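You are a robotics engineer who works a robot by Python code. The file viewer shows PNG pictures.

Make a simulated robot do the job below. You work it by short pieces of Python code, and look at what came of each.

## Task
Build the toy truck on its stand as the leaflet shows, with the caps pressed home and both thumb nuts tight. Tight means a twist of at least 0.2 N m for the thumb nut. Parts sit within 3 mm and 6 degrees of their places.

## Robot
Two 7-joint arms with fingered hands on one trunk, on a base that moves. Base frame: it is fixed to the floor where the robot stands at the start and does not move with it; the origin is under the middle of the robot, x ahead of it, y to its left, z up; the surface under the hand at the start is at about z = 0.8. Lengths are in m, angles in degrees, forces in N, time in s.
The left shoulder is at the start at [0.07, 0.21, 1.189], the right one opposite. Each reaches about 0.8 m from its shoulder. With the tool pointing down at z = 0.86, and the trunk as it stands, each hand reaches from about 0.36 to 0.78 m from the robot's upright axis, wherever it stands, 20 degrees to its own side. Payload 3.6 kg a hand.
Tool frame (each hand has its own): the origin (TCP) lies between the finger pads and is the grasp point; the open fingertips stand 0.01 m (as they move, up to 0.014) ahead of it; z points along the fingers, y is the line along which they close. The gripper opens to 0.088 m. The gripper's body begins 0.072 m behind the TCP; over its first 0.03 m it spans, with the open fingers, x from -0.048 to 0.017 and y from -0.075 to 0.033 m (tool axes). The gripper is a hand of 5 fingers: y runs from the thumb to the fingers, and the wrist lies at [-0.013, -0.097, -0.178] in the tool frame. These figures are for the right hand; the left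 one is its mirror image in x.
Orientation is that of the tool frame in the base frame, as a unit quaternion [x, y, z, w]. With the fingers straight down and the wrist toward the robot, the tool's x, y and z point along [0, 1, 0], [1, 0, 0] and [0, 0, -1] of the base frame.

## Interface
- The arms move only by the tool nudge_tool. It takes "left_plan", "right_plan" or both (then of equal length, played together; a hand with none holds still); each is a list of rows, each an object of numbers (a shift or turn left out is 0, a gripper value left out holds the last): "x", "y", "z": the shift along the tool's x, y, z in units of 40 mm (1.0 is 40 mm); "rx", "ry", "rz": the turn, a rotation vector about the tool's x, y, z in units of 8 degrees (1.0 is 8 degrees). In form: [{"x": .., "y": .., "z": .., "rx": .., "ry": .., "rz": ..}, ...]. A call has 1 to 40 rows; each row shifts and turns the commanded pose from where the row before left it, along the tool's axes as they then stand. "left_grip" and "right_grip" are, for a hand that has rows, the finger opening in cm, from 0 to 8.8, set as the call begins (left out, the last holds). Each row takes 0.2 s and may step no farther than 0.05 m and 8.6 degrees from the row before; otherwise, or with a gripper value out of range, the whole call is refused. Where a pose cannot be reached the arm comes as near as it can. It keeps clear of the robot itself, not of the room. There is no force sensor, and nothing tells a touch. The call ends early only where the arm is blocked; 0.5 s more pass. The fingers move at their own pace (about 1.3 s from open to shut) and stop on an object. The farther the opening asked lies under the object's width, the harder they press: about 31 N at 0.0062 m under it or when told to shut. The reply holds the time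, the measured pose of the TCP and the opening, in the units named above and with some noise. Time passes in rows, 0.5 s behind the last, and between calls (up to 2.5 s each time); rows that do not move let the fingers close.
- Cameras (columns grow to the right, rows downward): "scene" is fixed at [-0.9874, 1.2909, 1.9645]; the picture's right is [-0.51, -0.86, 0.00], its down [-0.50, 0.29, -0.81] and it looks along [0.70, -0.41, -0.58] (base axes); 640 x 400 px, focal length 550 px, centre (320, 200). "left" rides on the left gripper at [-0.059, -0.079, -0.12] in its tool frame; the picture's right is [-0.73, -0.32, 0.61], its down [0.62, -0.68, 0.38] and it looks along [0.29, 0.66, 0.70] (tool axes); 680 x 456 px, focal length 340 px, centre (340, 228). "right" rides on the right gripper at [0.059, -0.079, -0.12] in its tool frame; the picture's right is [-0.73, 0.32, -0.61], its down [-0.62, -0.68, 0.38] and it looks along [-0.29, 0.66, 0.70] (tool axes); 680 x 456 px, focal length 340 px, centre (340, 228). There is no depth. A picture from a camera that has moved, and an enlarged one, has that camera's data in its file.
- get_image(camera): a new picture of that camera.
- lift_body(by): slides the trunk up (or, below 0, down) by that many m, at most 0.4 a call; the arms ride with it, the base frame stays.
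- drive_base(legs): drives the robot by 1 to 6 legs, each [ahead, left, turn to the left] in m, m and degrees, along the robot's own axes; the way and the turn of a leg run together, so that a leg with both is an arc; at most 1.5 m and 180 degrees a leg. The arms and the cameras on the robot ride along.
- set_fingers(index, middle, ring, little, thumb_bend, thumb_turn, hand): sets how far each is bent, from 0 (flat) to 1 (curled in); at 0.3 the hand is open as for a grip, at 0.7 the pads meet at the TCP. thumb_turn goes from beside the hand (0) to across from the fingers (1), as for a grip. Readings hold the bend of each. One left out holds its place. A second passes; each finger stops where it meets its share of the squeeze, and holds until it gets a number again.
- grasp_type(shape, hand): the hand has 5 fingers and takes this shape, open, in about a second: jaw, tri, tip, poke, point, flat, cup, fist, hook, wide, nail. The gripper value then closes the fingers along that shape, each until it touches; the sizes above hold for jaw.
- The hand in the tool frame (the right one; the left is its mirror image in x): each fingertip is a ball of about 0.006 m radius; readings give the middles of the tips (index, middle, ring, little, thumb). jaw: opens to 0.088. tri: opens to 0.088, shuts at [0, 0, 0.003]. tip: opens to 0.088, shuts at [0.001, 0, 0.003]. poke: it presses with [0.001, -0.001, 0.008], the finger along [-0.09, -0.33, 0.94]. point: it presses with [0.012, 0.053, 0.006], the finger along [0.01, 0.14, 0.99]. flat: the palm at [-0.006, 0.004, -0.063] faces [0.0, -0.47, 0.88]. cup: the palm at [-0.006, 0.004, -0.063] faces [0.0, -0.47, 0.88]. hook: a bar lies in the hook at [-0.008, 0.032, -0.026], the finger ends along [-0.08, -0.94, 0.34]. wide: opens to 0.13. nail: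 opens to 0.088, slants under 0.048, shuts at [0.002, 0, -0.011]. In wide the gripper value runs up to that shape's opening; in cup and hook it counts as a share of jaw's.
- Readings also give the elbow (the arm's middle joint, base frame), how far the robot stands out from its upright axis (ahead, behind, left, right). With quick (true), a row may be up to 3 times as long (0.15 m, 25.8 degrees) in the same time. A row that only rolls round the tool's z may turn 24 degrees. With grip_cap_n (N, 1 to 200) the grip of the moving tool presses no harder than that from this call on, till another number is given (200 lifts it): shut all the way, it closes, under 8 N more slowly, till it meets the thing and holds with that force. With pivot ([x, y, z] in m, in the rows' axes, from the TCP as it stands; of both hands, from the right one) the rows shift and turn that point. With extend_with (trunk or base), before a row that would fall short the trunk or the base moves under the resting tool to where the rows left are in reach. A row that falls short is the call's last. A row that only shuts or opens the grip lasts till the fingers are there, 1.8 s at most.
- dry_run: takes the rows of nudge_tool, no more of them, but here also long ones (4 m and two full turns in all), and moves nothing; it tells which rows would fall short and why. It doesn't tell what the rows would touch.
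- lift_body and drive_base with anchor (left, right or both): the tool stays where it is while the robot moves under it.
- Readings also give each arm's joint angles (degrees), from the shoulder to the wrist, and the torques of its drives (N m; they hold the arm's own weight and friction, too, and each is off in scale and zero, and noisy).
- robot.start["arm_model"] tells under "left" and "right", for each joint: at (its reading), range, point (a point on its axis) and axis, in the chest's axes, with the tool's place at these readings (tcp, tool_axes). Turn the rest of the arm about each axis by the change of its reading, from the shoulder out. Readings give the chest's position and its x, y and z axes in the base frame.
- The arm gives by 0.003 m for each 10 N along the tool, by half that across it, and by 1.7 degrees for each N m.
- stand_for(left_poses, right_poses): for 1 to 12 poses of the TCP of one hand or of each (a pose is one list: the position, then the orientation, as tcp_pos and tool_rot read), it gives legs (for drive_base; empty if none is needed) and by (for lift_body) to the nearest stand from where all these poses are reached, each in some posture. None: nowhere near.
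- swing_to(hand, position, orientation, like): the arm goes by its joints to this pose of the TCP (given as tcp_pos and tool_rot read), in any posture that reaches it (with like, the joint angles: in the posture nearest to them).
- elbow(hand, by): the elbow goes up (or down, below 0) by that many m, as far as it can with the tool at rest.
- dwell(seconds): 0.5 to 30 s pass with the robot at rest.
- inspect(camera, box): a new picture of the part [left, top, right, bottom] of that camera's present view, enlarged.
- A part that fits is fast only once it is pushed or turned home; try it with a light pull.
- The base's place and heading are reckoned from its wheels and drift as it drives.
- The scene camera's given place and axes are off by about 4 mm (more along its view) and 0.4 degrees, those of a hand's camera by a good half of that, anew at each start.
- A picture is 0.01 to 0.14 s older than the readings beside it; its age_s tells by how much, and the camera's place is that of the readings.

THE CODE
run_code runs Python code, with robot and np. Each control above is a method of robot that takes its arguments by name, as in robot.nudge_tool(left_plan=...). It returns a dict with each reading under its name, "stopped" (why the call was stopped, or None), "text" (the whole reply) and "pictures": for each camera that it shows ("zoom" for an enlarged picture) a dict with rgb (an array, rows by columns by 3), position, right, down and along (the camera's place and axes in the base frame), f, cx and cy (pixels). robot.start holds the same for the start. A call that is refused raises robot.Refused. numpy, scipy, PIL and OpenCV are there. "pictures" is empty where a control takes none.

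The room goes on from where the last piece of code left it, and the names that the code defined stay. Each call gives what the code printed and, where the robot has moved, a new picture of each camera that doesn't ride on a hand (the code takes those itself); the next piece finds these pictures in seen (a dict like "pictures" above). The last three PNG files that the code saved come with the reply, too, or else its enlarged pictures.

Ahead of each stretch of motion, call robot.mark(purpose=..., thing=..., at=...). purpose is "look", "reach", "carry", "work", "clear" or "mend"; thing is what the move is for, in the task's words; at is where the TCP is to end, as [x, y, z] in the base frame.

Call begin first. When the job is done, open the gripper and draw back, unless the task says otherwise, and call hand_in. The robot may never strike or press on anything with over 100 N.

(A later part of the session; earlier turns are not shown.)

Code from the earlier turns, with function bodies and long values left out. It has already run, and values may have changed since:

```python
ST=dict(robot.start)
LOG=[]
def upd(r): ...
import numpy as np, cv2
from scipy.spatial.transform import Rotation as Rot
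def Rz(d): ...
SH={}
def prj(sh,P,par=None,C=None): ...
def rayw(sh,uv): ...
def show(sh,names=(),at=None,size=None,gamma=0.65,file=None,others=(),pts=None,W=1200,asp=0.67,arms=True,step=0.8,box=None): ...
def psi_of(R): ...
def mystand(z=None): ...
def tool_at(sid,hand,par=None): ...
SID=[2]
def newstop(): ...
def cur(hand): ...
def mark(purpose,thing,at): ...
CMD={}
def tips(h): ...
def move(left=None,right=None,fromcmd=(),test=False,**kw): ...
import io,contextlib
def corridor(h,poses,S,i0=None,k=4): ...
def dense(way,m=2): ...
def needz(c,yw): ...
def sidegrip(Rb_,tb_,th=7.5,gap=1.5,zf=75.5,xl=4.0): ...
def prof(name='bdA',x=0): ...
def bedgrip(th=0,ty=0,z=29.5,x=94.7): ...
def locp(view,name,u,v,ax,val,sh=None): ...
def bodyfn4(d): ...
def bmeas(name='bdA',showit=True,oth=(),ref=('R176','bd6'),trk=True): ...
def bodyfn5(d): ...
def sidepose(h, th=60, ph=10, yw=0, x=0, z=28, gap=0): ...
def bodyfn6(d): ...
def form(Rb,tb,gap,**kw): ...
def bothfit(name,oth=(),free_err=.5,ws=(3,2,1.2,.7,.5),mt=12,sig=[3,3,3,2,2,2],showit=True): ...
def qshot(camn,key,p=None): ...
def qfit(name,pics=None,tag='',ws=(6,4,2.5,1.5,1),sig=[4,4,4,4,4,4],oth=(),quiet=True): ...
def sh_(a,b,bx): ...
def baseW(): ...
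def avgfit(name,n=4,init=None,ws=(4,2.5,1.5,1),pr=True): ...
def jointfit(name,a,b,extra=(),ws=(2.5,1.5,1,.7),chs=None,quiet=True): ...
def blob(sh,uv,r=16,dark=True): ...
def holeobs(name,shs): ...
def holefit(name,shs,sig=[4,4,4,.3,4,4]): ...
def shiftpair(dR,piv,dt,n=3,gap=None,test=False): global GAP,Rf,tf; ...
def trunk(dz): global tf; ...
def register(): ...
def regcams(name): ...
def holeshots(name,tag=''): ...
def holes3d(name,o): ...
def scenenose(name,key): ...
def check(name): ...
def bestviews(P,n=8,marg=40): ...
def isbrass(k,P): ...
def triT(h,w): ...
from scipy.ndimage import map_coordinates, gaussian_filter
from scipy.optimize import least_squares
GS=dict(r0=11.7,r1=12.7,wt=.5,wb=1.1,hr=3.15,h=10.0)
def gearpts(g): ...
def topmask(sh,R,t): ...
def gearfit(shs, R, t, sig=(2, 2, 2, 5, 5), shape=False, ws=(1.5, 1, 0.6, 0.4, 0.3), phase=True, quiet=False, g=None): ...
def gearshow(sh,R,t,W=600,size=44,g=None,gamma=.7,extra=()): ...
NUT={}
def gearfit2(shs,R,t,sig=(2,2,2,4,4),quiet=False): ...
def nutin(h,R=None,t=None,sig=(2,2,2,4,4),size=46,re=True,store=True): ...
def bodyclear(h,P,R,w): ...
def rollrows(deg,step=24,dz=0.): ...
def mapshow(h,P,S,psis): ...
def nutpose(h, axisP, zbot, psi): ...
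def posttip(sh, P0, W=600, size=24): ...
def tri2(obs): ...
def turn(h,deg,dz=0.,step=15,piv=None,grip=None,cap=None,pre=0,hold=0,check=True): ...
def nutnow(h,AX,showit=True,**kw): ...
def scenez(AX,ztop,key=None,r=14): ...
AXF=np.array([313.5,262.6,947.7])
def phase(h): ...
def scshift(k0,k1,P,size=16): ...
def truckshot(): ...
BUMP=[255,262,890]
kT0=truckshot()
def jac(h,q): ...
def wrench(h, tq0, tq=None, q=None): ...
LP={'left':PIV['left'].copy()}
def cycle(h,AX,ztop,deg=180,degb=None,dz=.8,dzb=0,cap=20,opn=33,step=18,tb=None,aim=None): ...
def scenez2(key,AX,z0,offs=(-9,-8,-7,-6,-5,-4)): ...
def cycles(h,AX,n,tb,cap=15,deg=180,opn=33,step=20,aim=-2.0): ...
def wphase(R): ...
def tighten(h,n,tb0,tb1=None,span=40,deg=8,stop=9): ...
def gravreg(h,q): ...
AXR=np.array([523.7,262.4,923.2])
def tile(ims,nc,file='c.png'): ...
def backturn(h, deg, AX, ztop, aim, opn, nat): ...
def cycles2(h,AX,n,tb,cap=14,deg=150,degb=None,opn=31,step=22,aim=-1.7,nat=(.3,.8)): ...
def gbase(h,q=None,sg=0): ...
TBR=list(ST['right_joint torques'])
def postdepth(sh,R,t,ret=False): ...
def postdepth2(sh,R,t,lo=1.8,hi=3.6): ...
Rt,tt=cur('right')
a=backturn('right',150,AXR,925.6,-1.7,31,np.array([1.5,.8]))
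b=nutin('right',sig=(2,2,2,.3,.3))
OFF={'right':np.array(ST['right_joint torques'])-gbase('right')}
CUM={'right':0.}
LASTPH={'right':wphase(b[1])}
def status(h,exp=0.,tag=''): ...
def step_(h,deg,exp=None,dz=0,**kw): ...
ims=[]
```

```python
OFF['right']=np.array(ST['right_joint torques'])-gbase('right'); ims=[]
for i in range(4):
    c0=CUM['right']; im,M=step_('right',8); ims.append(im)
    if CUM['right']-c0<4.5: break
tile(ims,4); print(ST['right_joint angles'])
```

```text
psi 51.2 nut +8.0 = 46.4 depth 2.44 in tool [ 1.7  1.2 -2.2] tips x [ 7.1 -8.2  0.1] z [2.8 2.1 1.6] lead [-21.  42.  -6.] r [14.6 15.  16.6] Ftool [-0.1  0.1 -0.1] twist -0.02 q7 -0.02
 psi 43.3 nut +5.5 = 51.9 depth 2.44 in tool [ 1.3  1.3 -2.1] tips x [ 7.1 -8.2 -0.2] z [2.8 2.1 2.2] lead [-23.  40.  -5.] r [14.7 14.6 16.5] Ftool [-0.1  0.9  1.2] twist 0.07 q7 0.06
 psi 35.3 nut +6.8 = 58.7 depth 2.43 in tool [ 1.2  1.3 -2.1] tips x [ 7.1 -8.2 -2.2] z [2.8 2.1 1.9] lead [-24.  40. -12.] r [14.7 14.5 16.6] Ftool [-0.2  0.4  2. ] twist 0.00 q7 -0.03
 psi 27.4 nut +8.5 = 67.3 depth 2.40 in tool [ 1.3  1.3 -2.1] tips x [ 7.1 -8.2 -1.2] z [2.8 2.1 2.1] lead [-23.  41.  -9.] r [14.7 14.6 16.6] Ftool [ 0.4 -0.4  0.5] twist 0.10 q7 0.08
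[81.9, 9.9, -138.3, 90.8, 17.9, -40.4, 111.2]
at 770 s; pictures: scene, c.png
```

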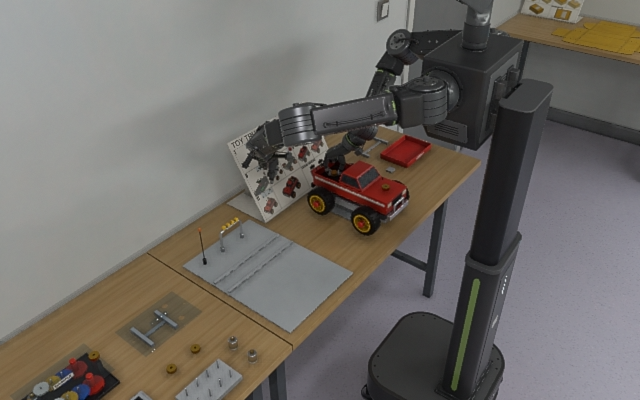

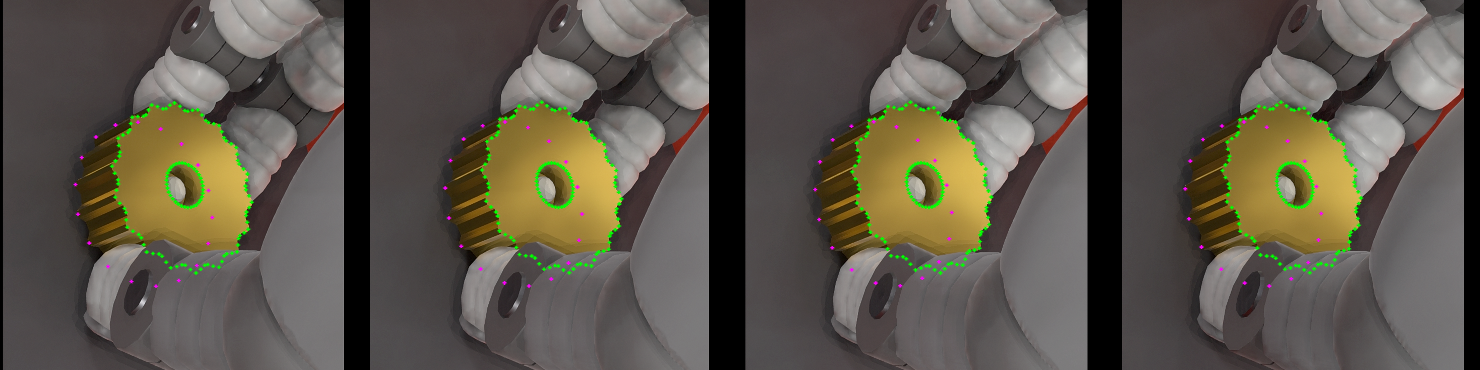

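```python
ims=[]
for i in range(4):
    c0=CUM['right']; im,M=step_('right',8); ims.append(im)
    if CUM['right']-c0<3.5: break
tile(ims,4); print(ST['right_joint angles'])
```

```text
psi 19.5 nut +7.3 = 74.5 depth 2.39 in tool [ 1.6  1.6 -2.1] tips x [ 7.1 -8.2 -1.2] z [2.8 2.1 2.1] lead [-23.  42.  -9.] r [14.3 14.5 16.9] Ftool [ 0.2 -0.   1.6] twist 0.02 q7 -0.02
 psi 11.5 nut +6.7 = 81.2 depth 2.36 in tool [ 1.6  1.4 -2.4] tips x [ 7.1 -8.2 -1.2] z [2.8 2.1 2.1] lead [-22.  42. -10.] r [14.5 14.8 16.7] Ftool [-1.3  0.5  1.1] twist 0.02 q7 -0.03
 psi 3.6 nut +8.6 = 89.8 depth 2.36 in tool [ 1.8  1.4 -2.3] tips x [ 7.1 -8.2 -0.1] z [2.8 2.1 1.6] lead [-22.  42.  -6.] r [14.4 14.9 16.7] Ftool [ 0.1 -0.1  1.4] twist 0.13 q7 0.06
 psi -4.4 nut +7.8 = 97.6 depth 2.36 in tool [ 1.8  1.6 -2.2] tips x [ 7.1 -8.2 -0.1] z [2.8 2.1 1.6] lead [-22.  43.  -6.] r [14.2 14.7 16.9] Ftool [-0.1 -0.3  1.5] twist 0.13 q7 0.05
[67.9, 12.1, -118.0, 88.5, 25.1, -69.0, 113.4]
at 773 s; pictures: scene, c.png
```

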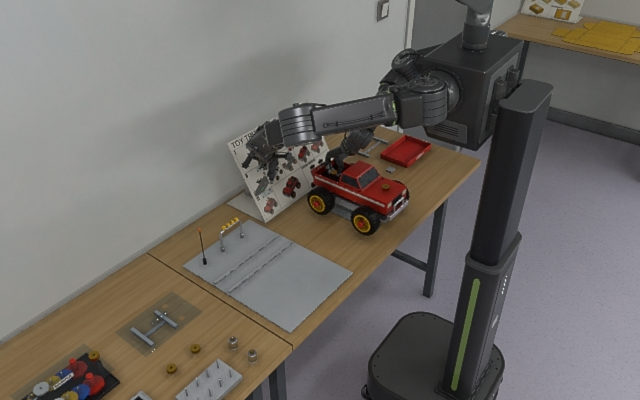

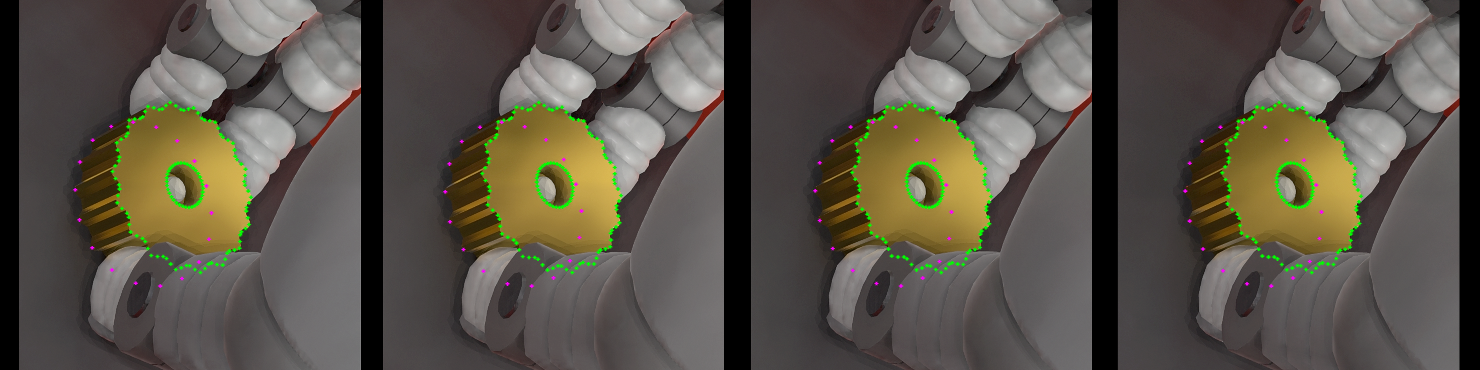

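```python
fr=[l for l in LOG if 'right_joint angles' in l and abs(l['right_joint angles'][0]-67.2)<.9 and abs(l['right_joint angles'][5]+72.5)<1 and l['right_grip_width']<.024]
OFFR=np.mean([np.array(l['right_joint torques'])-gbase('right',l['right_joint angles']) for l in fr],0); print(len(fr),OFFR.round(2),np.std([l['right_joint torques'] for l in fr],0).round(3))
for l in LOG[-3:]: print(l['right_joint torques'],end=''); wrench('right',gbase('right',l['right_joint angles'])+OFFR,l['right_joint torques'],l['right_joint angles'])
a=backturn('right',75,AXR,925.3,-1.9,31,np.array([1.2,.8])); ph=wphase(a[1]); print('phase free %.1f (was %.1f)'%(ph,LASTPH['right']),'depth %.3f'%postdepth2(*a)); LASTPH['right']=ph; LP['right']=NUT['right'][1]*[1,1,0]
TQo=np.array(ST['right_joint torques']); print((TQo-gbase('right')).round(2))
```

```text
8 [-1.05 -1.69  0.36  0.78  0.21  0.22  0.05] [0.518 0.285 0.394 0.274 0.147 0.099 0.02 ]
[11.36, -0.22, 4.69, 0.24, 0.08, 0.26, -0.01]   force [-0.9 -1.4  0.9] twist about z -0.02 +- 0.06
[10.34, -1.84, 5.12, 0.87, 0.1, 0.28, 0.08]   force [-1.3  0.2  0. ] twist about z -0.12 +- 0.06
[9.99, -2.18, 5.09, 1.08, 0.11, 0.23, 0.07]   force [-1.2  0.3 -0.4] twist about z -0.12 +- 0.06
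right psi 70.0 at [524.3 263.  923.7] off [-0.5  1.8 -0.3] deg [-0.19 -0.36 -0.01] w 31.4 q [83.5, 12.2, -140.6, 80.9, 21.9, -2.3, 71.5] tq [12.69, 0.11, 3.94, -2.2, 0.04, 0.32, -0.05] t 776.5
gear n=124 med 0.005 top [523.64 263.34 926.18] axis [-0.    0.01] phase -5.7 
right nut top in tool [ 0.69  0.15 -2.47] axis in tool [-0.39 -0.05] tips below top [5.1 5.1 5.7] w 0.0314
phase free 14.3 (was 13.6) depth 2.395
[-0.53 -0.44 -0.24 -0.28  0.04  0.06  0.01]
at 777 s; pictures: scene, 3833_zoom.png, 3834_zoom.png
```

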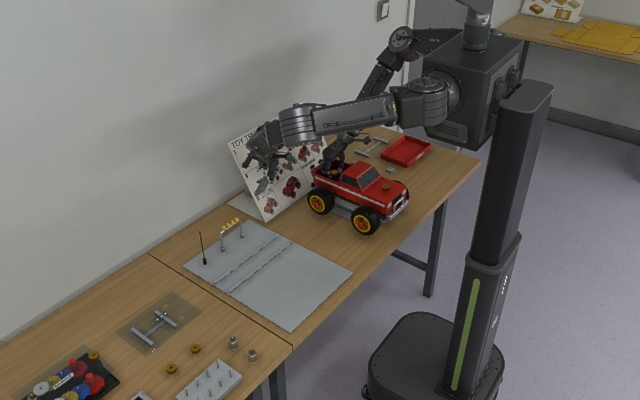

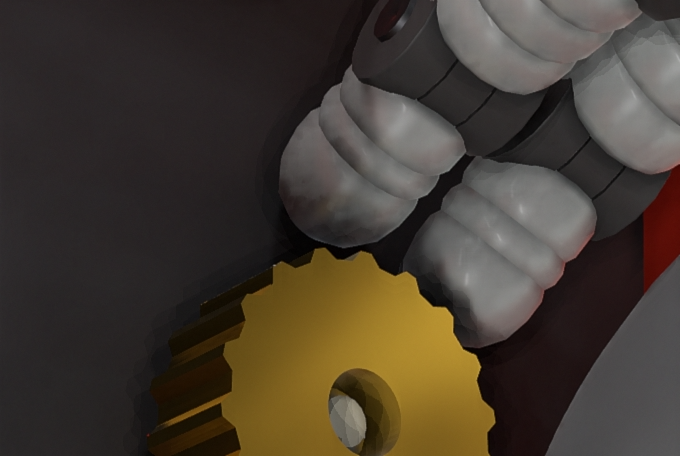

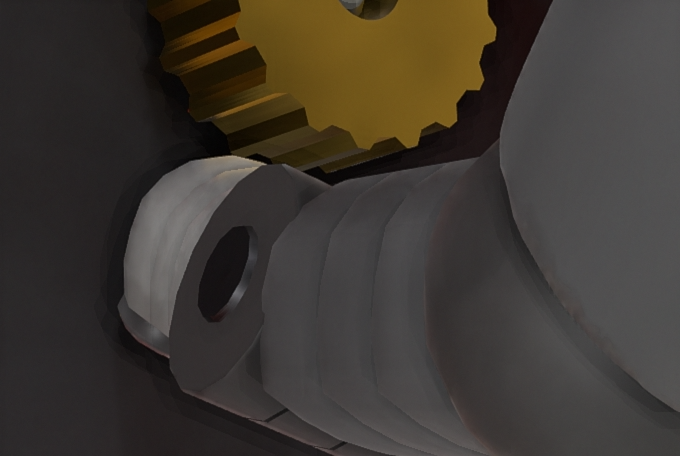

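```python
OFF['right']=TQo-gbase('right'); CUM['right']=97.0
move(right=[],rg=0,cap=24,n=0,quiet=True); ims=[status('right',0,'closed')[0]]
for i in range(4):
    c0=CUM['right']; im,M=step_('right',8); ims.append(im)
    if CUM['right']-c0<2.5 and i>0: break
tile(ims,5); print(ST['right_joint angles'])
```

```text
closed psi 70.1 nut +-0.1 = 96.9 depth 2.37 in tool [ 1.3  1.  -3. ] tips x [ 8.  -8.3 -0.2] z [3.  2.9 1.7] lead [-26.  38.  -5.] r [15.3 15.4 15.9] Ftool [-0.3  1.1  0.1] twist -0.01 q7 -0.01
 psi 62.5 nut +0.4 = 97.2 depth 2.37 in tool [ 1.4  0.4 -2.5] tips x [ 9.  -6.9 -1.9] z [3.5 3.4 2.5] lead [-30.  33. -11.] r [15.4 15.  16.7] Ftool [ 0.7 -1.7 -3.1] twist 0.03 q7 0.04
 psi 54.4 nut +0.3 = 97.5 depth 2.35 in tool [ 1.   0.3 -2.9] tips x [ 8.5 -6.9 -2.4] z [2.3 3.4 1.5] lead [-31.  32. -12.] r [14.6 14.8 16.4] Ftool [ 0.3 -2.1 -0.7] twist 0.03 q7 0.02
[79.2, 16.6, -132.5, 85.9, 22.9, -18.2, 75.7]
at 780 s; pictures: scene, c.png
```

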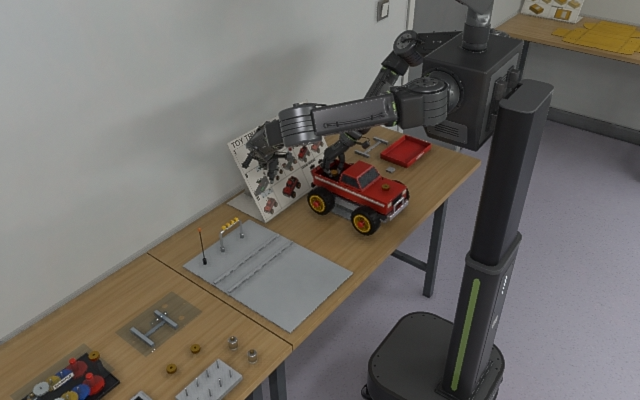

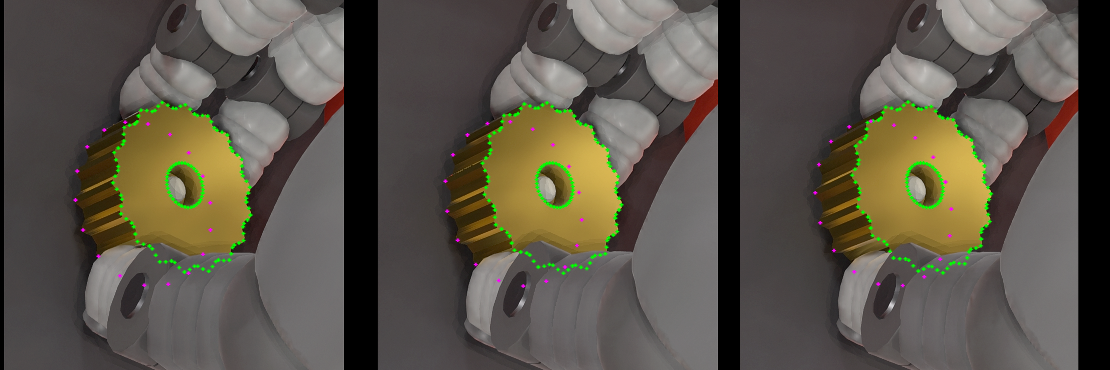

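```python
ims=[]
for s_ in range(SID[0]-2,SID[0]+1):
    sh='R%d'%s_; R_,t_,_=gearfit2([sh],np.eye(3),np.array([523.8,263,926.]),sig=(2,2,2,.3,.3)); im=SH[sh]['img']; c=prj(sh,(lambda p:p[1]+p[0]@[1,1,-2.5])(tool_at(s_,'right'))[None])[0]; x,y=int(c[0]),int(c[1])
    o=(255*(im/255.)**.6).astype(np.uint8); o=np.pad(o,((400,400),(400,400),(0,0)))[y+400-340:y+400+340,x+400-310:x+400+310]; ims.append(o)
tile(ims,3)
for l in LOG[-4:]: print(l['right_joint angles'],l['right_joint torques'],l['right_bend'],l['right_grip_width'])
```

```text
gear n=102 med 0.006 top [522.63 262.76 925.8 ] axis [-0.01  0.03] phase -5.6 
gear n=101 med 0.005 top [522.89 262.77 925.62] axis [-0.03 -0.03] phase -6.0 
gear n=108 med 0.005 top [522.75 262.73 925.67] axis [ 0.09 -0.  ] phase -6.2 
[83.5, 12.2, -140.6, 80.9, 21.9, -2.3, 71.5] [12.69, 0.11, 3.94, -2.2, 0.04, 0.32, -0.05] [0.56, 0.56, 0.95, 0.96, 0.55, 1.0] 0.0314
[83.4, 12.3, -140.6, 80.7, 21.8, -2.1, 71.4] [12.95, -0.14, 4.38, -2.27, 0.01, 0.28, -0.06] [0.62, 0.64, 0.97, 0.98, 0.61, 1.0] 0.0169
[81.8, 14.4, -136.9, 83.4, 23.0, -9.8, 73.2] [12.76, 0.63, 4.83, -1.23, -0.02, 0.36, -0.01] [0.63, 0.64, 1.0, 1.0, 0.6, 1.0] 0.0138
[79.2, 16.6, -132.5, 85.9, 22.9, -18.2, 75.7] [11.48, 0.81, 4.1, -1.05, 0.01, 0.29, -0.03] [0.63, 0.64, 1.0, 1.0, 0.61, 1.0] 0.0151
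at 780 s; pictures: c.png
```

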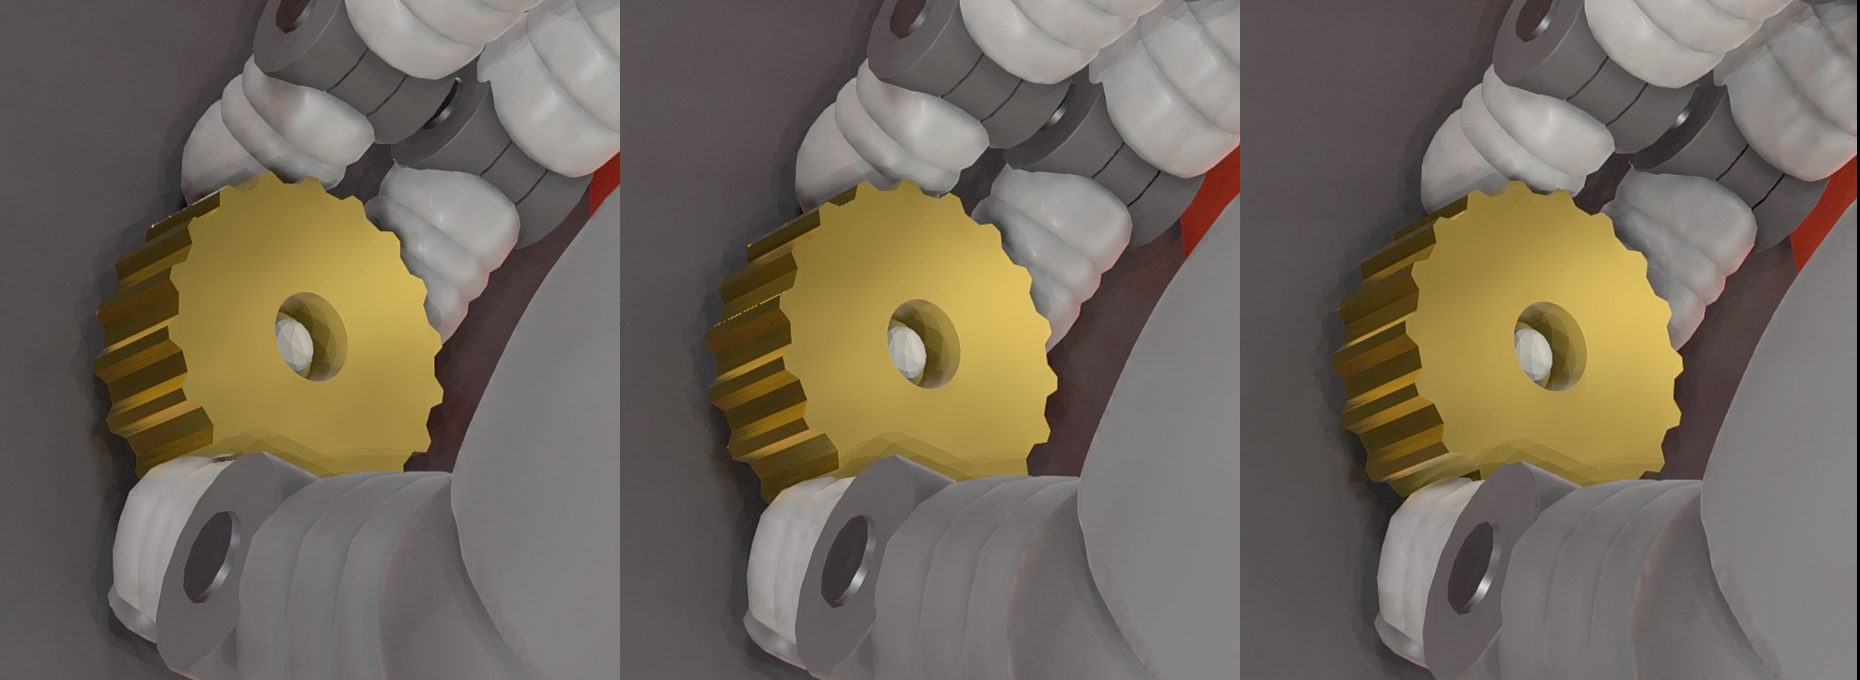

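```python
upd(robot.set_fingers(thumb_turn=0.93,hand='right')); newstop(); print(ST['right_bend'],ST['right_joint torques'])
im,M=status('right',2,'thumb'); tile([im],1)
```

```text
[0.68, 0.67, 1.0, 1.0, 0.76, 0.94] [10.95, 3.56, 1.23, -0.1, 0.22, -0.07, -0.19]
thumb psi 54.4 nut +2.1 = 99.6 depth 2.73 in tool [-0.4 -4.1 -2.9] tips x [ 6.2 -6.4 13.6] z [ 2.3  2.1 -7.2] lead [-25.  22. 128.] r [15.7 15.8 17.9] Ftool [ -0.5 -13.   -5.8] twist -0.05 q7 -0.14
at 781 s; pictures: scene, c.png
```

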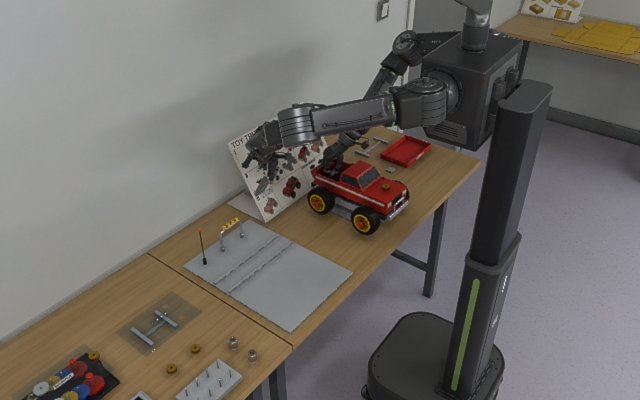

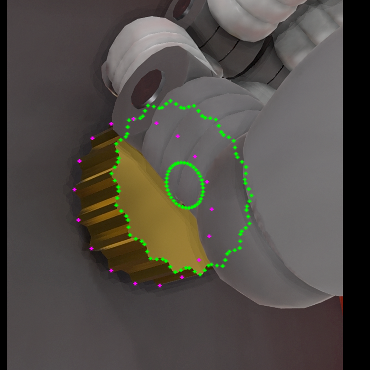

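```python
mark('mend','rear thumb nut',CMD['right'][1])
upd(robot.set_fingers(index=.55,middle=.55,thumb_bend=.52,thumb_turn=0.84,hand='right')); newstop(); print(ST['right_bend'],ST['right_joint torques'])
Rt,tt=cur('right'); NUT['right']=(NUT['right'][0],np.array([1.,.5,-2.6]))
im,M=status('right',0,'open'); tips('right'); kT=truckshot(); print('bumper shift',scshift('S197',kT,BUMP,40),'since T0: rear wheel',scshift(kT0,kT,[510,378,862],50),'front wheel',scshift(kT0,kT,[327,378,862],50))
tile([im,show(kT,[],W=750,file=False)],2)
```

```text
[0.55, 0.55, 1.0, 1.0, 0.51, 0.87] [12.55, 0.23, 4.59, -1.42, -0.08, 0.28, -0.05]
open psi 54.3 nut +-0.1 = 99.6 depth 2.38 in tool [ 0.7 -0.  -2.7] tips x [ 5.2 -9.6 19.2] z [2.5 2.6 0.5] lead [-11.  25.  34.] r [22.7 24.4 33.4] Ftool [-0.1 -0.5 -1.1] twist 0.00 q7 0.00
right tips tool [[5.2, 22.2, 2.5], [-9.6, 22.0, 2.6], [-20.9, -2.8, -54.9], [19.2, -27.9, 0.5]] bend [0.55, 0.55, 1.0, 1.0, 0.51, 0.87]
bumper shift [0.05 0.64 0.97] since T0: rear wheel [ 0.17 -0.46  0.97] front wheel [-0.34  0.06  0.97]
at 783 s; pictures: scene, c.png
```

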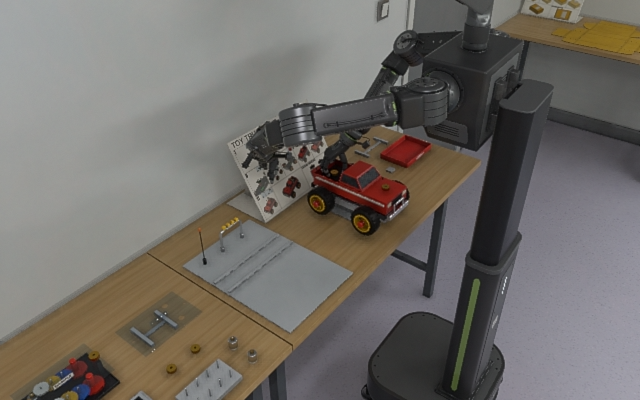

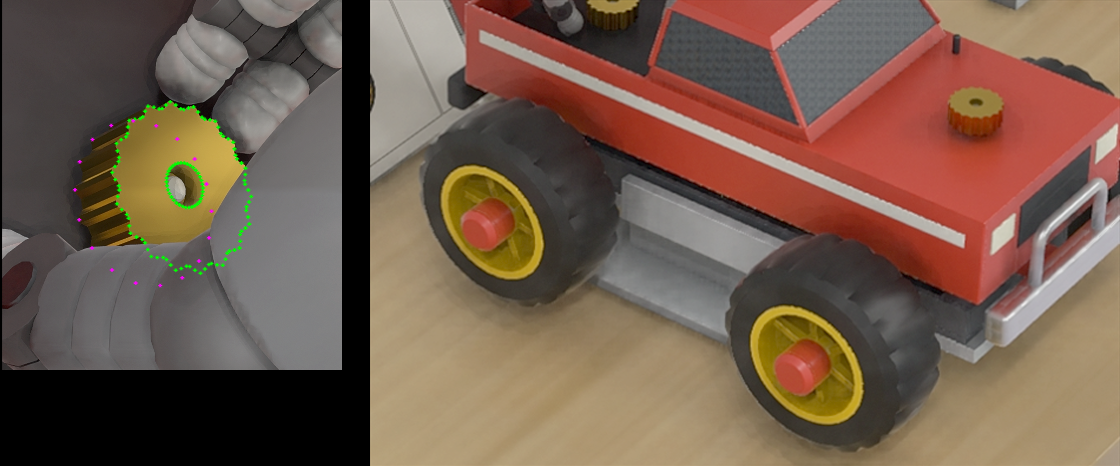

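```python
def tipfit(sh,R,t,d0):
    im=gaussian_filter(SH[sh]['img'].astype(np.float32),(.6,.6,0)); g=im[...,2]/(im[...,1]+5); t0,_=rayw(sh,prj(sh,t[None])[0])
    e=R.T@(t-t0); e[2]=0; e/=np.linalg.norm(e); f=np.cross([0,0,1.],e); a=np.radians(np.arange(-75,76,3.)); U=np.cos(a)[:,None]*e+np.sin(a)[:,None]*f
    rr=np.arange(1.6,2.4,.01); uv=prj(sh,(U[:,None]*rr[None,:,None]-[0,0,d0]).reshape(-1,3)@R.T+t); v=map_coordinates(g,[uv[:,1]-.5,uv[:,0]-.5],order=1).reshape(len(a),-1)
    dv=-gaussian_filter(v,(0,4),order=(0,1)); j=dv.argmax(1); r=rr[j]; tanv=np.hypot(*(R.T@(t-t0))[:2])/abs((R.T@(t-t0))[2])
    x=least_squares(lambda x: (2.0+x[0]*np.cos(a)+x[1]*np.sin(a)-r)/.02,[0,0],loss='cauchy').x
    return d0+x[0]/tanv,x[1]
print([ (k) for k in SH if k.startswith('R2') and not k.endswith('_') and k>'R257'])
for s_ in list(range(256,261))+list(range(262,279))+[280]:
    sh='R%d'%s_
    if sh not in SH: continue
    R_,t_,_=gearfit2([sh],np.eye(3),np.array([523.6,262.8,925.8]),sig=(2,2,2,.1,.1),quiet=True); d=postdepth2(sh,R_,t_,hi=3.8); d,sd=tipfit(sh,R_,t_,d)
    print(sh,'psi %.0f'%psi_of(tool_at(s_,'right')[0]),'phase %.1f'%wphase(R_),'depth %.3f side %.3f'%(d,sd))
```

```text
['R26', 'R27', 'R28', 'R258', 'R259', 'R260', 'R261', 'R262', 'R263', 'R264', 'R265', 'R266', 'R267', 'R268', 'R269', 'R270', 'R271', 'R272', 'R273', 'R274', 'R275', 'R276', 'R277', 'R278', 'R279']
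R256 psi 140 phase 10.2 depth 3.588 side 0.006
R257 psi -10 phase 2.9 depth 3.119 side 0.003
R258 psi 140 phase 2.5 depth 3.150 side 0.007
R259 psi -10 phase 10.8 depth 2.665 side 0.006
R260 psi 140 phase 10.6 depth 2.693 side 0.011
R262 psi 95 phase 11.2 depth 2.549 side 0.006
R263 psi 83 phase 17.9 depth 2.529 side -0.004
R264 psi 71 phase 6.6 depth 2.503 side -0.005
R265 psi 59 phase 12.8 depth 2.446 side -0.003
R266 psi 51 phase 4.8 depth 2.444 side 0.000
R267 psi 43 phase 19.3 depth 2.429 side 0.009
R268 psi 35 phase 12.5 depth 2.427 side -0.001
R269 psi 27 phase 4.0 depth 2.398 side 0.006
R270 psi 19 phase 16.7 depth 2.389 side -0.016
R271 psi 11 phase 9.9 depth 2.374 side -0.004
R272 psi 4 phase 1.4 depth 2.347 side 0.004
R273 psi -4 phase 13.6 depth 2.341 side -0.009
R274 psi 70 phase 14.3 depth 2.389 side -0.003
R275 psi 70 phase 14.4 depth 2.365 side 0.009
R276 psi 62 phase 14.0 depth 2.369 side -0.005
R277 psi 54 phase 13.7 depth 2.352 side 0.018
R278 psi 54 phase 11.6 depth 2.845 side 0.018
at 783 s; pictures: none, as the robot has not moved
```

```python
ims=[]
for s_ in (259,262,268,273,275,277):
    sh='R%d'%s_; R_,t_,_=gearfit2([sh],np.eye(3),np.array([523.8,263,926.]),sig=(2,2,2,.1,.1),quiet=True); im=SH[sh]['img']; c=prj(sh,t_[None])[0]; x,y=int(c[0]),int(c[1])
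    o=(255*(im/255.)**.6).astype(np.uint8); o=np.pad(o,((400,400),(400,400),(0,0)))[y+400-300:y+400+320,x+400-260:x+400+260].copy(); cv2.putText(o,sh,(5,25),0,.8,(255,255,255),2); ims.append(o)
tile(ims,3)
```

```text
at 783 s; pictures: c.png
```

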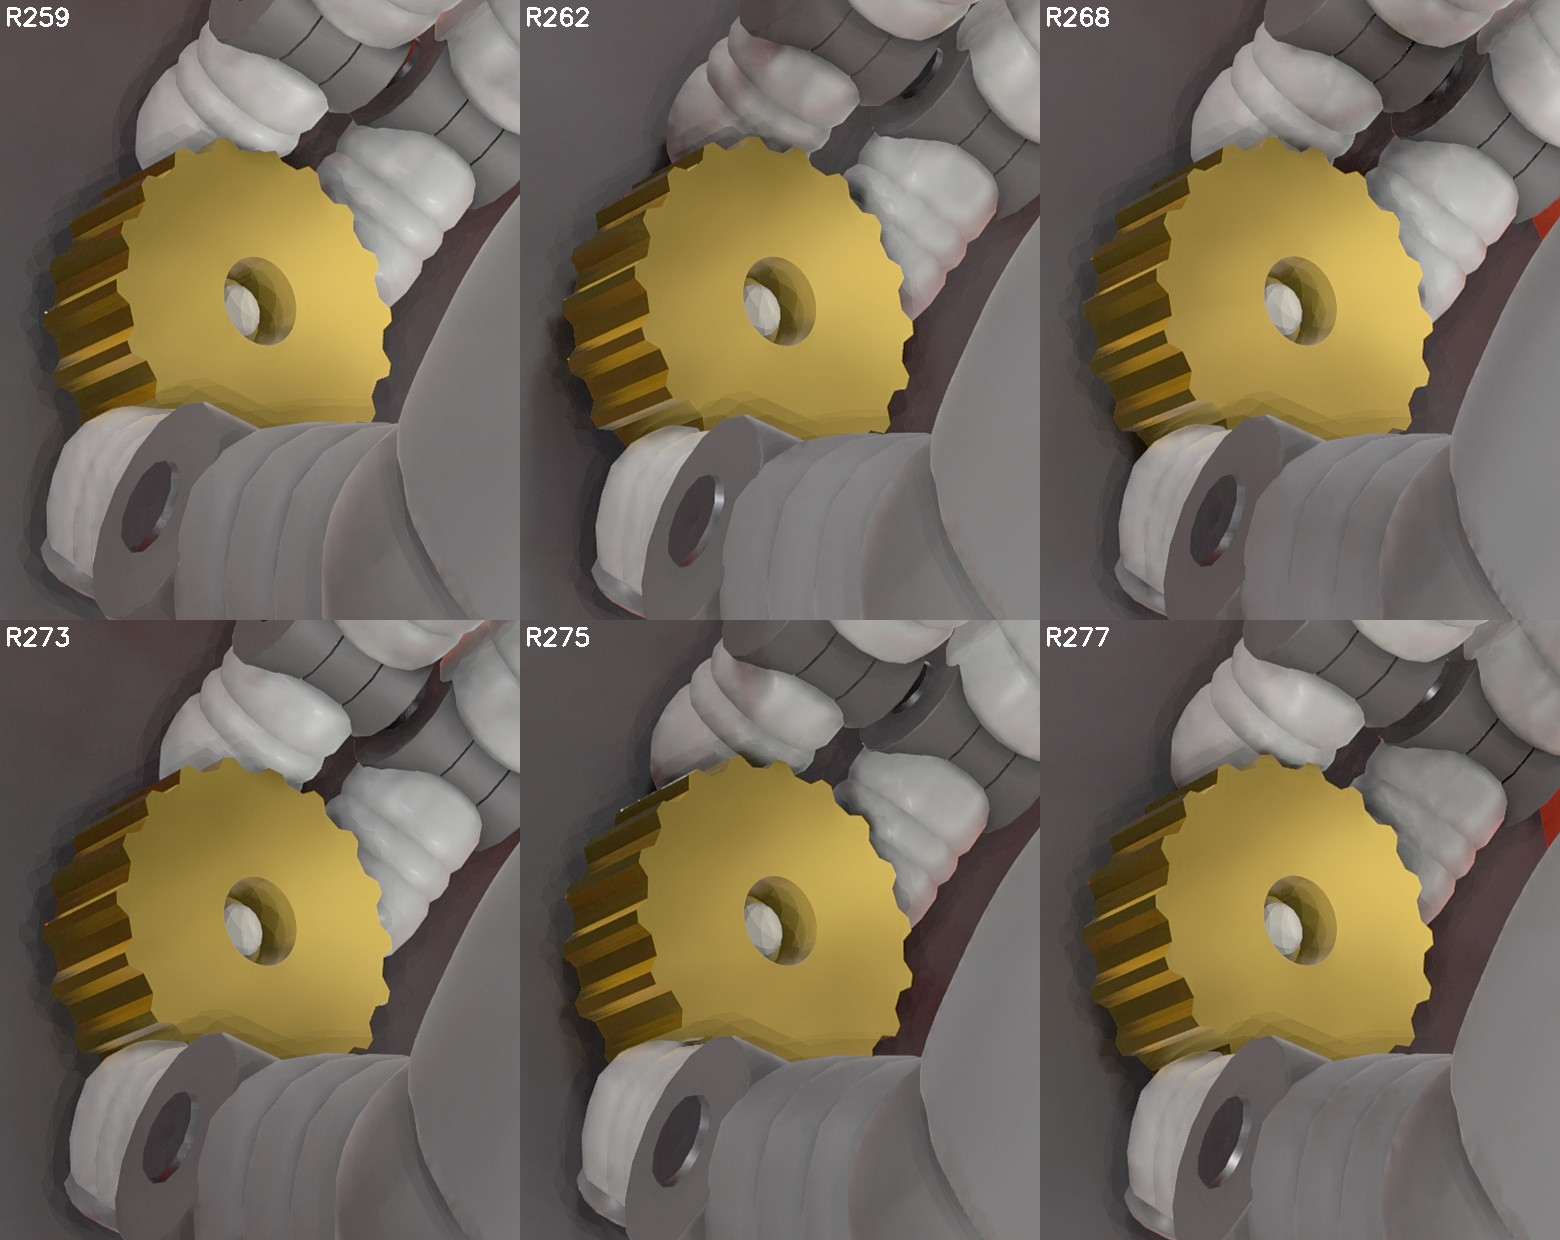

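```python
mark('work','rear thumb nut',CMD['right'][1])
R0,t0=CMD['right']
move(right=[(t0+[0,0,.9]+R0@[0,-.4,0],R0)],fromcmd=['right'],rg=30,cap=200,n=2,hold=1,quiet=True)
OFF['right']=np.array(ST['right_joint torques'])-gbase('right'); print(OFF['right'].round(2))
ims=[status('right',0,'open')[0]]; LP['right']=NUT['right'][1]*[1,1,0]
move(right=[],rg=11,n=0,quiet=True); ims.append(status('right',0,'closed')[0]); print(ST['right_grip_width'])
def slow(h,deg,n=8,exp=None,shift=(0,0,0)):
    R0,t0=CMD[h]; piv=LP[h]; w=np.linspace(1.6,.4,n); w/=w.sum(); sh=np.array(shift,float)
    upd(robot.nudge_tool(**{h+'_plan':[{'rz':float(deg*x/8),'x':float(sh[0]*x/40),'y':float(sh[1]*x/40),'z':float(sh[2]*x/40)} for x in w],'pivot':[float(x)/1000 for x in piv]})); newstop()
    R1=R0@Rz(deg); CMD[h]=(R1,t0+R0@piv-R1@piv+(R0@sh+R1@sh)/2); r=status(h,deg/2 if exp is None else exp); print('      psi err %.2f'%np.degrees(Rot.from_matrix(cur(h)[0]@R1.T).as_rotvec())[2],'off',(R1.T@(cur(h)[1]-CMD[h][1])).round(1),'w %.1f'%(ST[h+'_grip_width']*1000),ST[h+'_joint torques']); return r
ims.append(slow('right',6,n=6)[0])
tile(ims,3)
```

```text
[ 0.31  0.52 -0.14  0.21  0.   -0.01 -0.01]
open psi 54.3 nut +0.0 = 99.6 depth 2.38 in tool [ 0.6  0.5 -2.3] tips x [ 6.8 -6.4 -0.5] z [3.2 2.8 1.8] lead [-16.  19.  -3.] r [22.  21.7 22.9] Ftool [0. 0. 0.] twist -0.00 q7 0.00
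closed psi 54.4 nut +0.4 = 100.0 depth 2.36 in tool [-0.3  1.7 -2.7] tips x [ 6.1 -9.6 -1.3] z [2.2 1.5 2.4] lead [-25.  38.  -4.] r [14.9 15.1 16.5] Ftool [-1.6  5.3  2.1] twist 0.03 q7 0.01
0.0154
 psi 48.5 nut +0.1 = 100.1 depth 2.35 in tool [ 0.7  1.3 -2. ] tips x [ 8.  -6.8  0.2] z [2.7 3.4 1.5] lead [-27.  29.  -2.] r [16.  15.2 16.4] Ftool [ 0.9  3.5 -1.1] twist 0.07 q7 0.12
      psi err 0.50 off [1.1 0.3 1.5] w 15.7 [14.48, -0.59, 6.32, -0.8, -0.22, 0.46, 0.05]
at 787 s; pictures: scene, c.png
```

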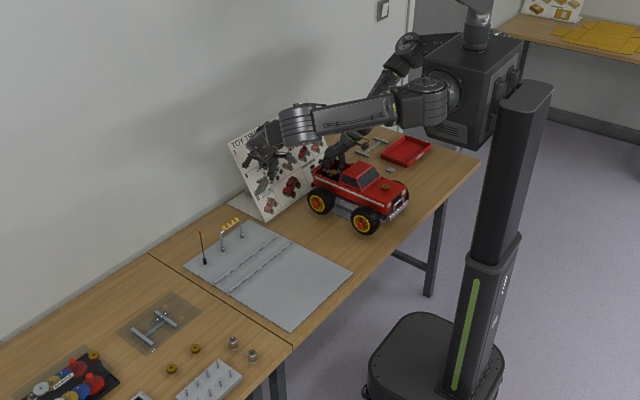

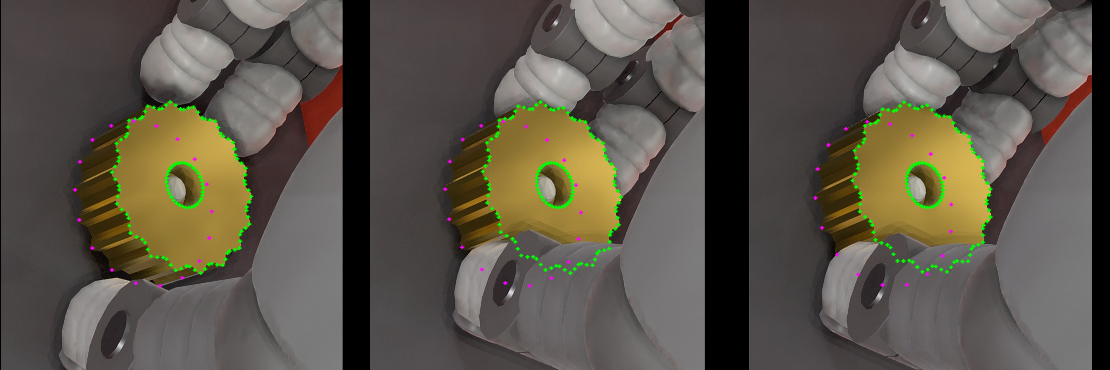

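```python
ims=[]
for i in range(4):
    im,M=slow('right',6,n=5); ims.append(im); tp=np.array(ST['right_fingertips'])*1000
    if abs(tp[4,0]-NUT['right'][1][0])>7 or abs(NUT['right'][1][0])>3.5: break
tile(ims,4)
```

```text
psi 42.4 nut +0.5 = 100.6 depth 2.35 in tool [ 0.6  1.5 -2. ] tips x [ 7.4 -6.8 -1.5] z [3.2 3.4 2. ] lead [-27.  29.  -7.] r [15.1 15.1 17.4] Ftool [2.1 1.  1.2] twist 0.13 q7 0.16
      psi err 0.40 off [0.9 0.1 1.2] w 15.3 [11.47, 0.17, 5.34, 0.36, -0.13, 0.44, 0.09]
 psi 36.8 nut +1.3 = 101.9 depth 2.35 in tool [ 1.   1.4 -2.2] tips x [ 7.4 -7.4 -2. ] z [3.2 2.8 1.9] lead [-25.  33. -10.] r [15.  15.2 16.6] Ftool [1.6 2.7 1.9] twist 0.16 q7 0.18
      psi err 0.80 off [0.9 0.2 1.4] w 15.4 [11.91, 0.19, 5.87, -0.32, -0.13, 0.32, 0.11]
 psi 30.3 nut +7.2 = 109.2 depth 2.34 in tool [ 1.4  1.2 -2.1] tips x [ 7.7 -7.5  0.4] z [3.1 1.9 2.6] lead [-24.  36.  -3.] r [15.5 14.9 16.4] Ftool [ 3.6  2.  -1.5] twist 0.19 q7 0.26
      psi err 0.32 off [0.2 0.  1.3] w 15.2 [12.97, -1.79, 6.7, 0.97, -0.37, 0.57, 0.19]
 psi 24.7 nut +2.2 = 111.4 depth 2.33 in tool [ 1.4  1.3 -1.7] tips x [ 9.1 -8.   0.4] z [3.4 3.  2.6] lead [-31.  39.  -3.] r [14.8 14.9 16.5] Ftool [ 4.2  2.2 -1.6] twist 0.21 q7 0.29
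      psi err 0.67 off [ 1.2 -0.8  2. ] w 15.1 [12.52, -2.04, 7.21, 1.16, -0.57, 0.52, 0.22]
at 793 s; pictures: scene, c.png
```

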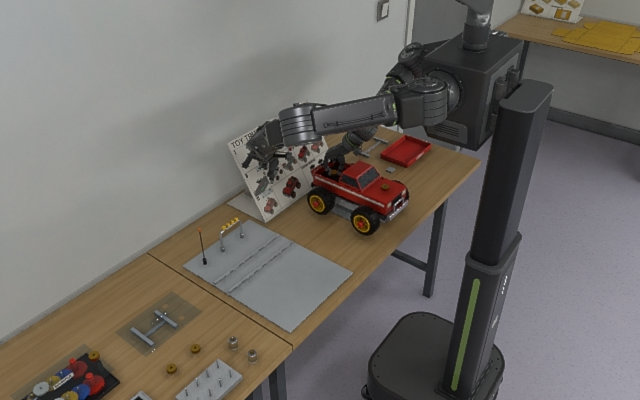

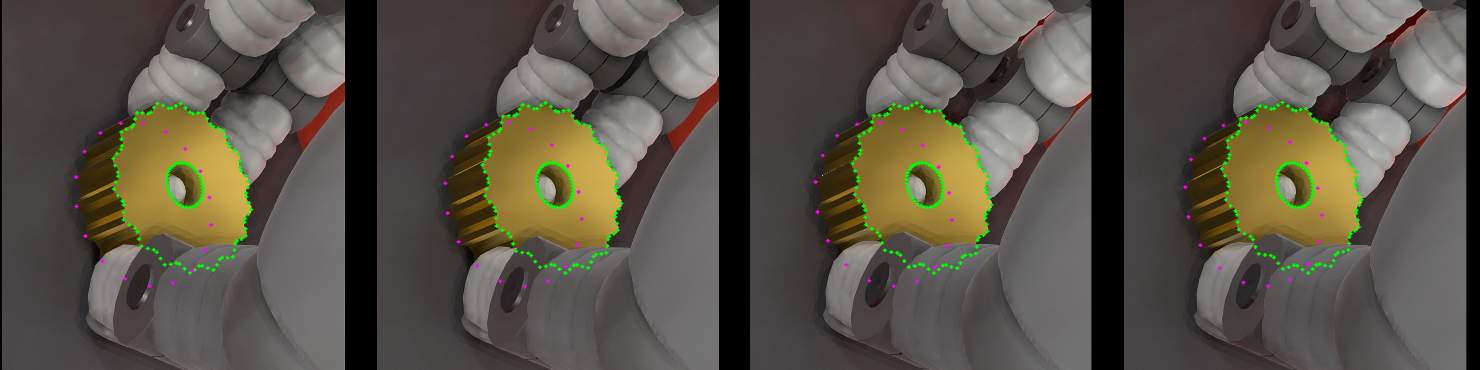

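```python
ims=[]
for i in range(5):
    im,M=slow('right',6,n=4); ims.append(im); tp=np.array(ST['right_fingertips'])*1000
    if abs(tp[4,0]-NUT['right'][1][0])>7 or abs(NUT['right'][1][0])>3.5 or M>.33: break
tile(ims,5)
```

```text
psi 18.4 nut +8.7 = 120.1 depth 2.59 in tool [-1.1 -3.8 -1.7] tips x [ 7.2 -5.8 12. ] z [ 3.6  2.7 -3.5] lead [-31.  16. 121.] r [16.4 17.2 15.3] Ftool [ -6.3 -10.    1.7] twist -0.02 q7 -0.32
      psi err 0.40 off [ 3.5  3.4 -0.5] w 10.0 [7.62, 4.28, 0.49, 0.75, 1.06, -0.93, -0.39]
at 794 s; pictures: scene, c.png
```

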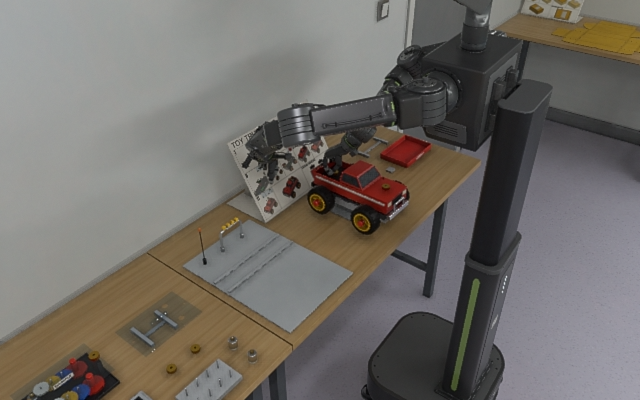

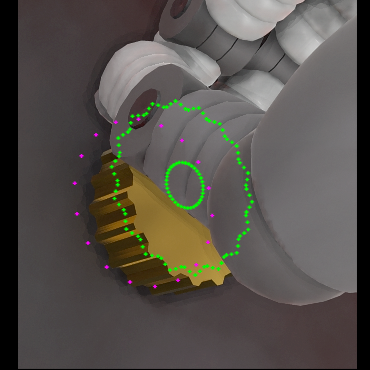

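```python
mark('mend','rear thumb nut',CMD['right'][1])
upd(robot.set_fingers(index=.55,middle=.55,thumb_bend=.52,thumb_turn=0.88,hand='right')); newstop(); print(ST['right_bend'],ST['right_joint torques'])
NUT['right']=(NUT['right'][0],np.array([1.,.8,-2.2])); CUM['right']=111.4; LASTPH['right']=(11.6-(111.4-99.6))%20
im,M=status('right',6,'open'); tips('right'); kT=truckshot(); print('bumper shift',scshift('S197',kT,BUMP,40),'since T0: rear wheel',scshift(kT0,kT,[510,378,862],50),'front wheel',scshift(kT0,kT,[327,378,862],50))
tile([im,show(kT,[],W=750,file=False)],2)
```

```text
[0.55, 0.56, 0.99, 1.0, 0.5, 0.89] [11.9, 0.69, 5.5, -0.26, -0.61, -0.01, -0.01]
open psi 18.3 nut +-1.2 = 110.2 depth 2.34 in tool [-0.5  1.3 -1.8] tips x [ 4.8 -5.7 16.4] z [2.9 3.1 1.6] lead [-14.  14.  31.] r [21.6 20.7 32.7] Ftool [0.5 2.4 1.6] twist 0.06 q7 0.06
right tips tool [[4.8, 22.3, 2.9], [-5.7, 21.4, 3.1], [-21.3, -3.7, -52.0], [16.4, -26.7, 1.6]] bend [0.55, 0.56, 0.99, 1.0, 0.5, 0.89]
bumper shift [-1.3   0.9   0.96] since T0: rear wheel [-0.38 -0.76  0.97] front wheel [-1.32  0.16  0.97]
at 797 s; pictures: scene, c.png
```

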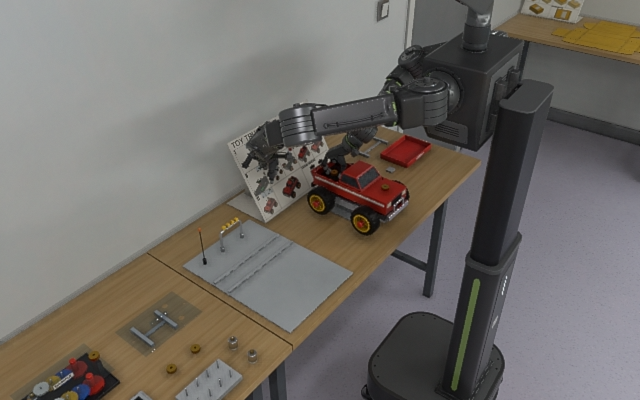

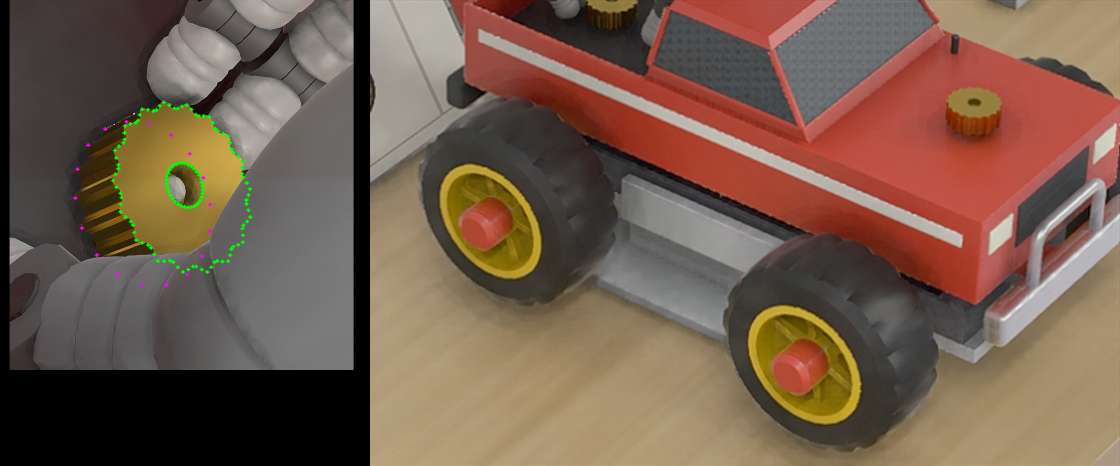

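```python
for P in ([300,300,825],[540,300,825],[300,225,825],[540,225,825]):
    b=[x for x in bestviews(np.array(P,float),n=200,marg=100) if x[2]>55]; print(P,b[:8])
ims=[show(k,[],at=[418,262,835],size=330,W=900,asp=.6,file=False) for k in ('S0a','S0b','S0','L1','R1','L2') if k in SH]
print([k for k in SH if k.startswith('S')][:40])
tile(ims[:4],2)
```

```text
[300, 300, 825] [(0.328, 'R84', 71), (0.329, 'R67', 71), (0.35, 'R105w', 62), (0.351, 'R87', 62), (0.351, 'R88', 62), (0.351, 'R89', 62), (0.351, 'R90', 62), (0.351, 'R92', 62)]
[540, 300, 825] [(0.157, 'R138w', 63), (0.162, 'R136w', 63), (0.162, 'R137w', 63), (0.181, 'R134w', 62), (0.185, 'R133w', 63), (0.186, 'R131w', 59), (0.188, 'R132w', 63), (0.196, 'R126w', 61)]
[300, 225, 825] [(0.294, 'R67', 69), (0.294, 'R84', 69), (0.318, 'R105w', 59), (0.319, 'R87', 59), (0.319, 'R88', 59), (0.319, 'R89', 59), (0.319, 'R90', 59), (0.319, 'R92', 59)]
[540, 225, 825] [(0.126, 'R138w', 56), (0.132, 'R136w', 56), (0.132, 'R137w', 56), (0.152, 'R132w', 56), (0.154, 'L138w', 62), (0.16, 'L136w', 62), (0.16, 'L137w', 62), (0.164, 'L116w', 56)]
['S0a', 'S0b', 'S0c', 'S0', 'Sm0', 'Sm1', 'Sm2', 'Sm3', 'S0d', 'S0e', 'S0f', 'S0g', 'S0h', 'S0hand', 'S0hand2', 'S2', 'S2_', 'S4', 'S4_', 'S5', 'S5_', 'S7', 'S7_', 'S8', 'S8_', 'S8w', 'S8w_', 'S15', 'S15_', 'S17', 'S17_', 'S23', 'S23_', 'S25', 'S25_', 'S41', 'S41_', 'S50', 'S50_', 'S55']
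at 797 s; pictures: c.png
```

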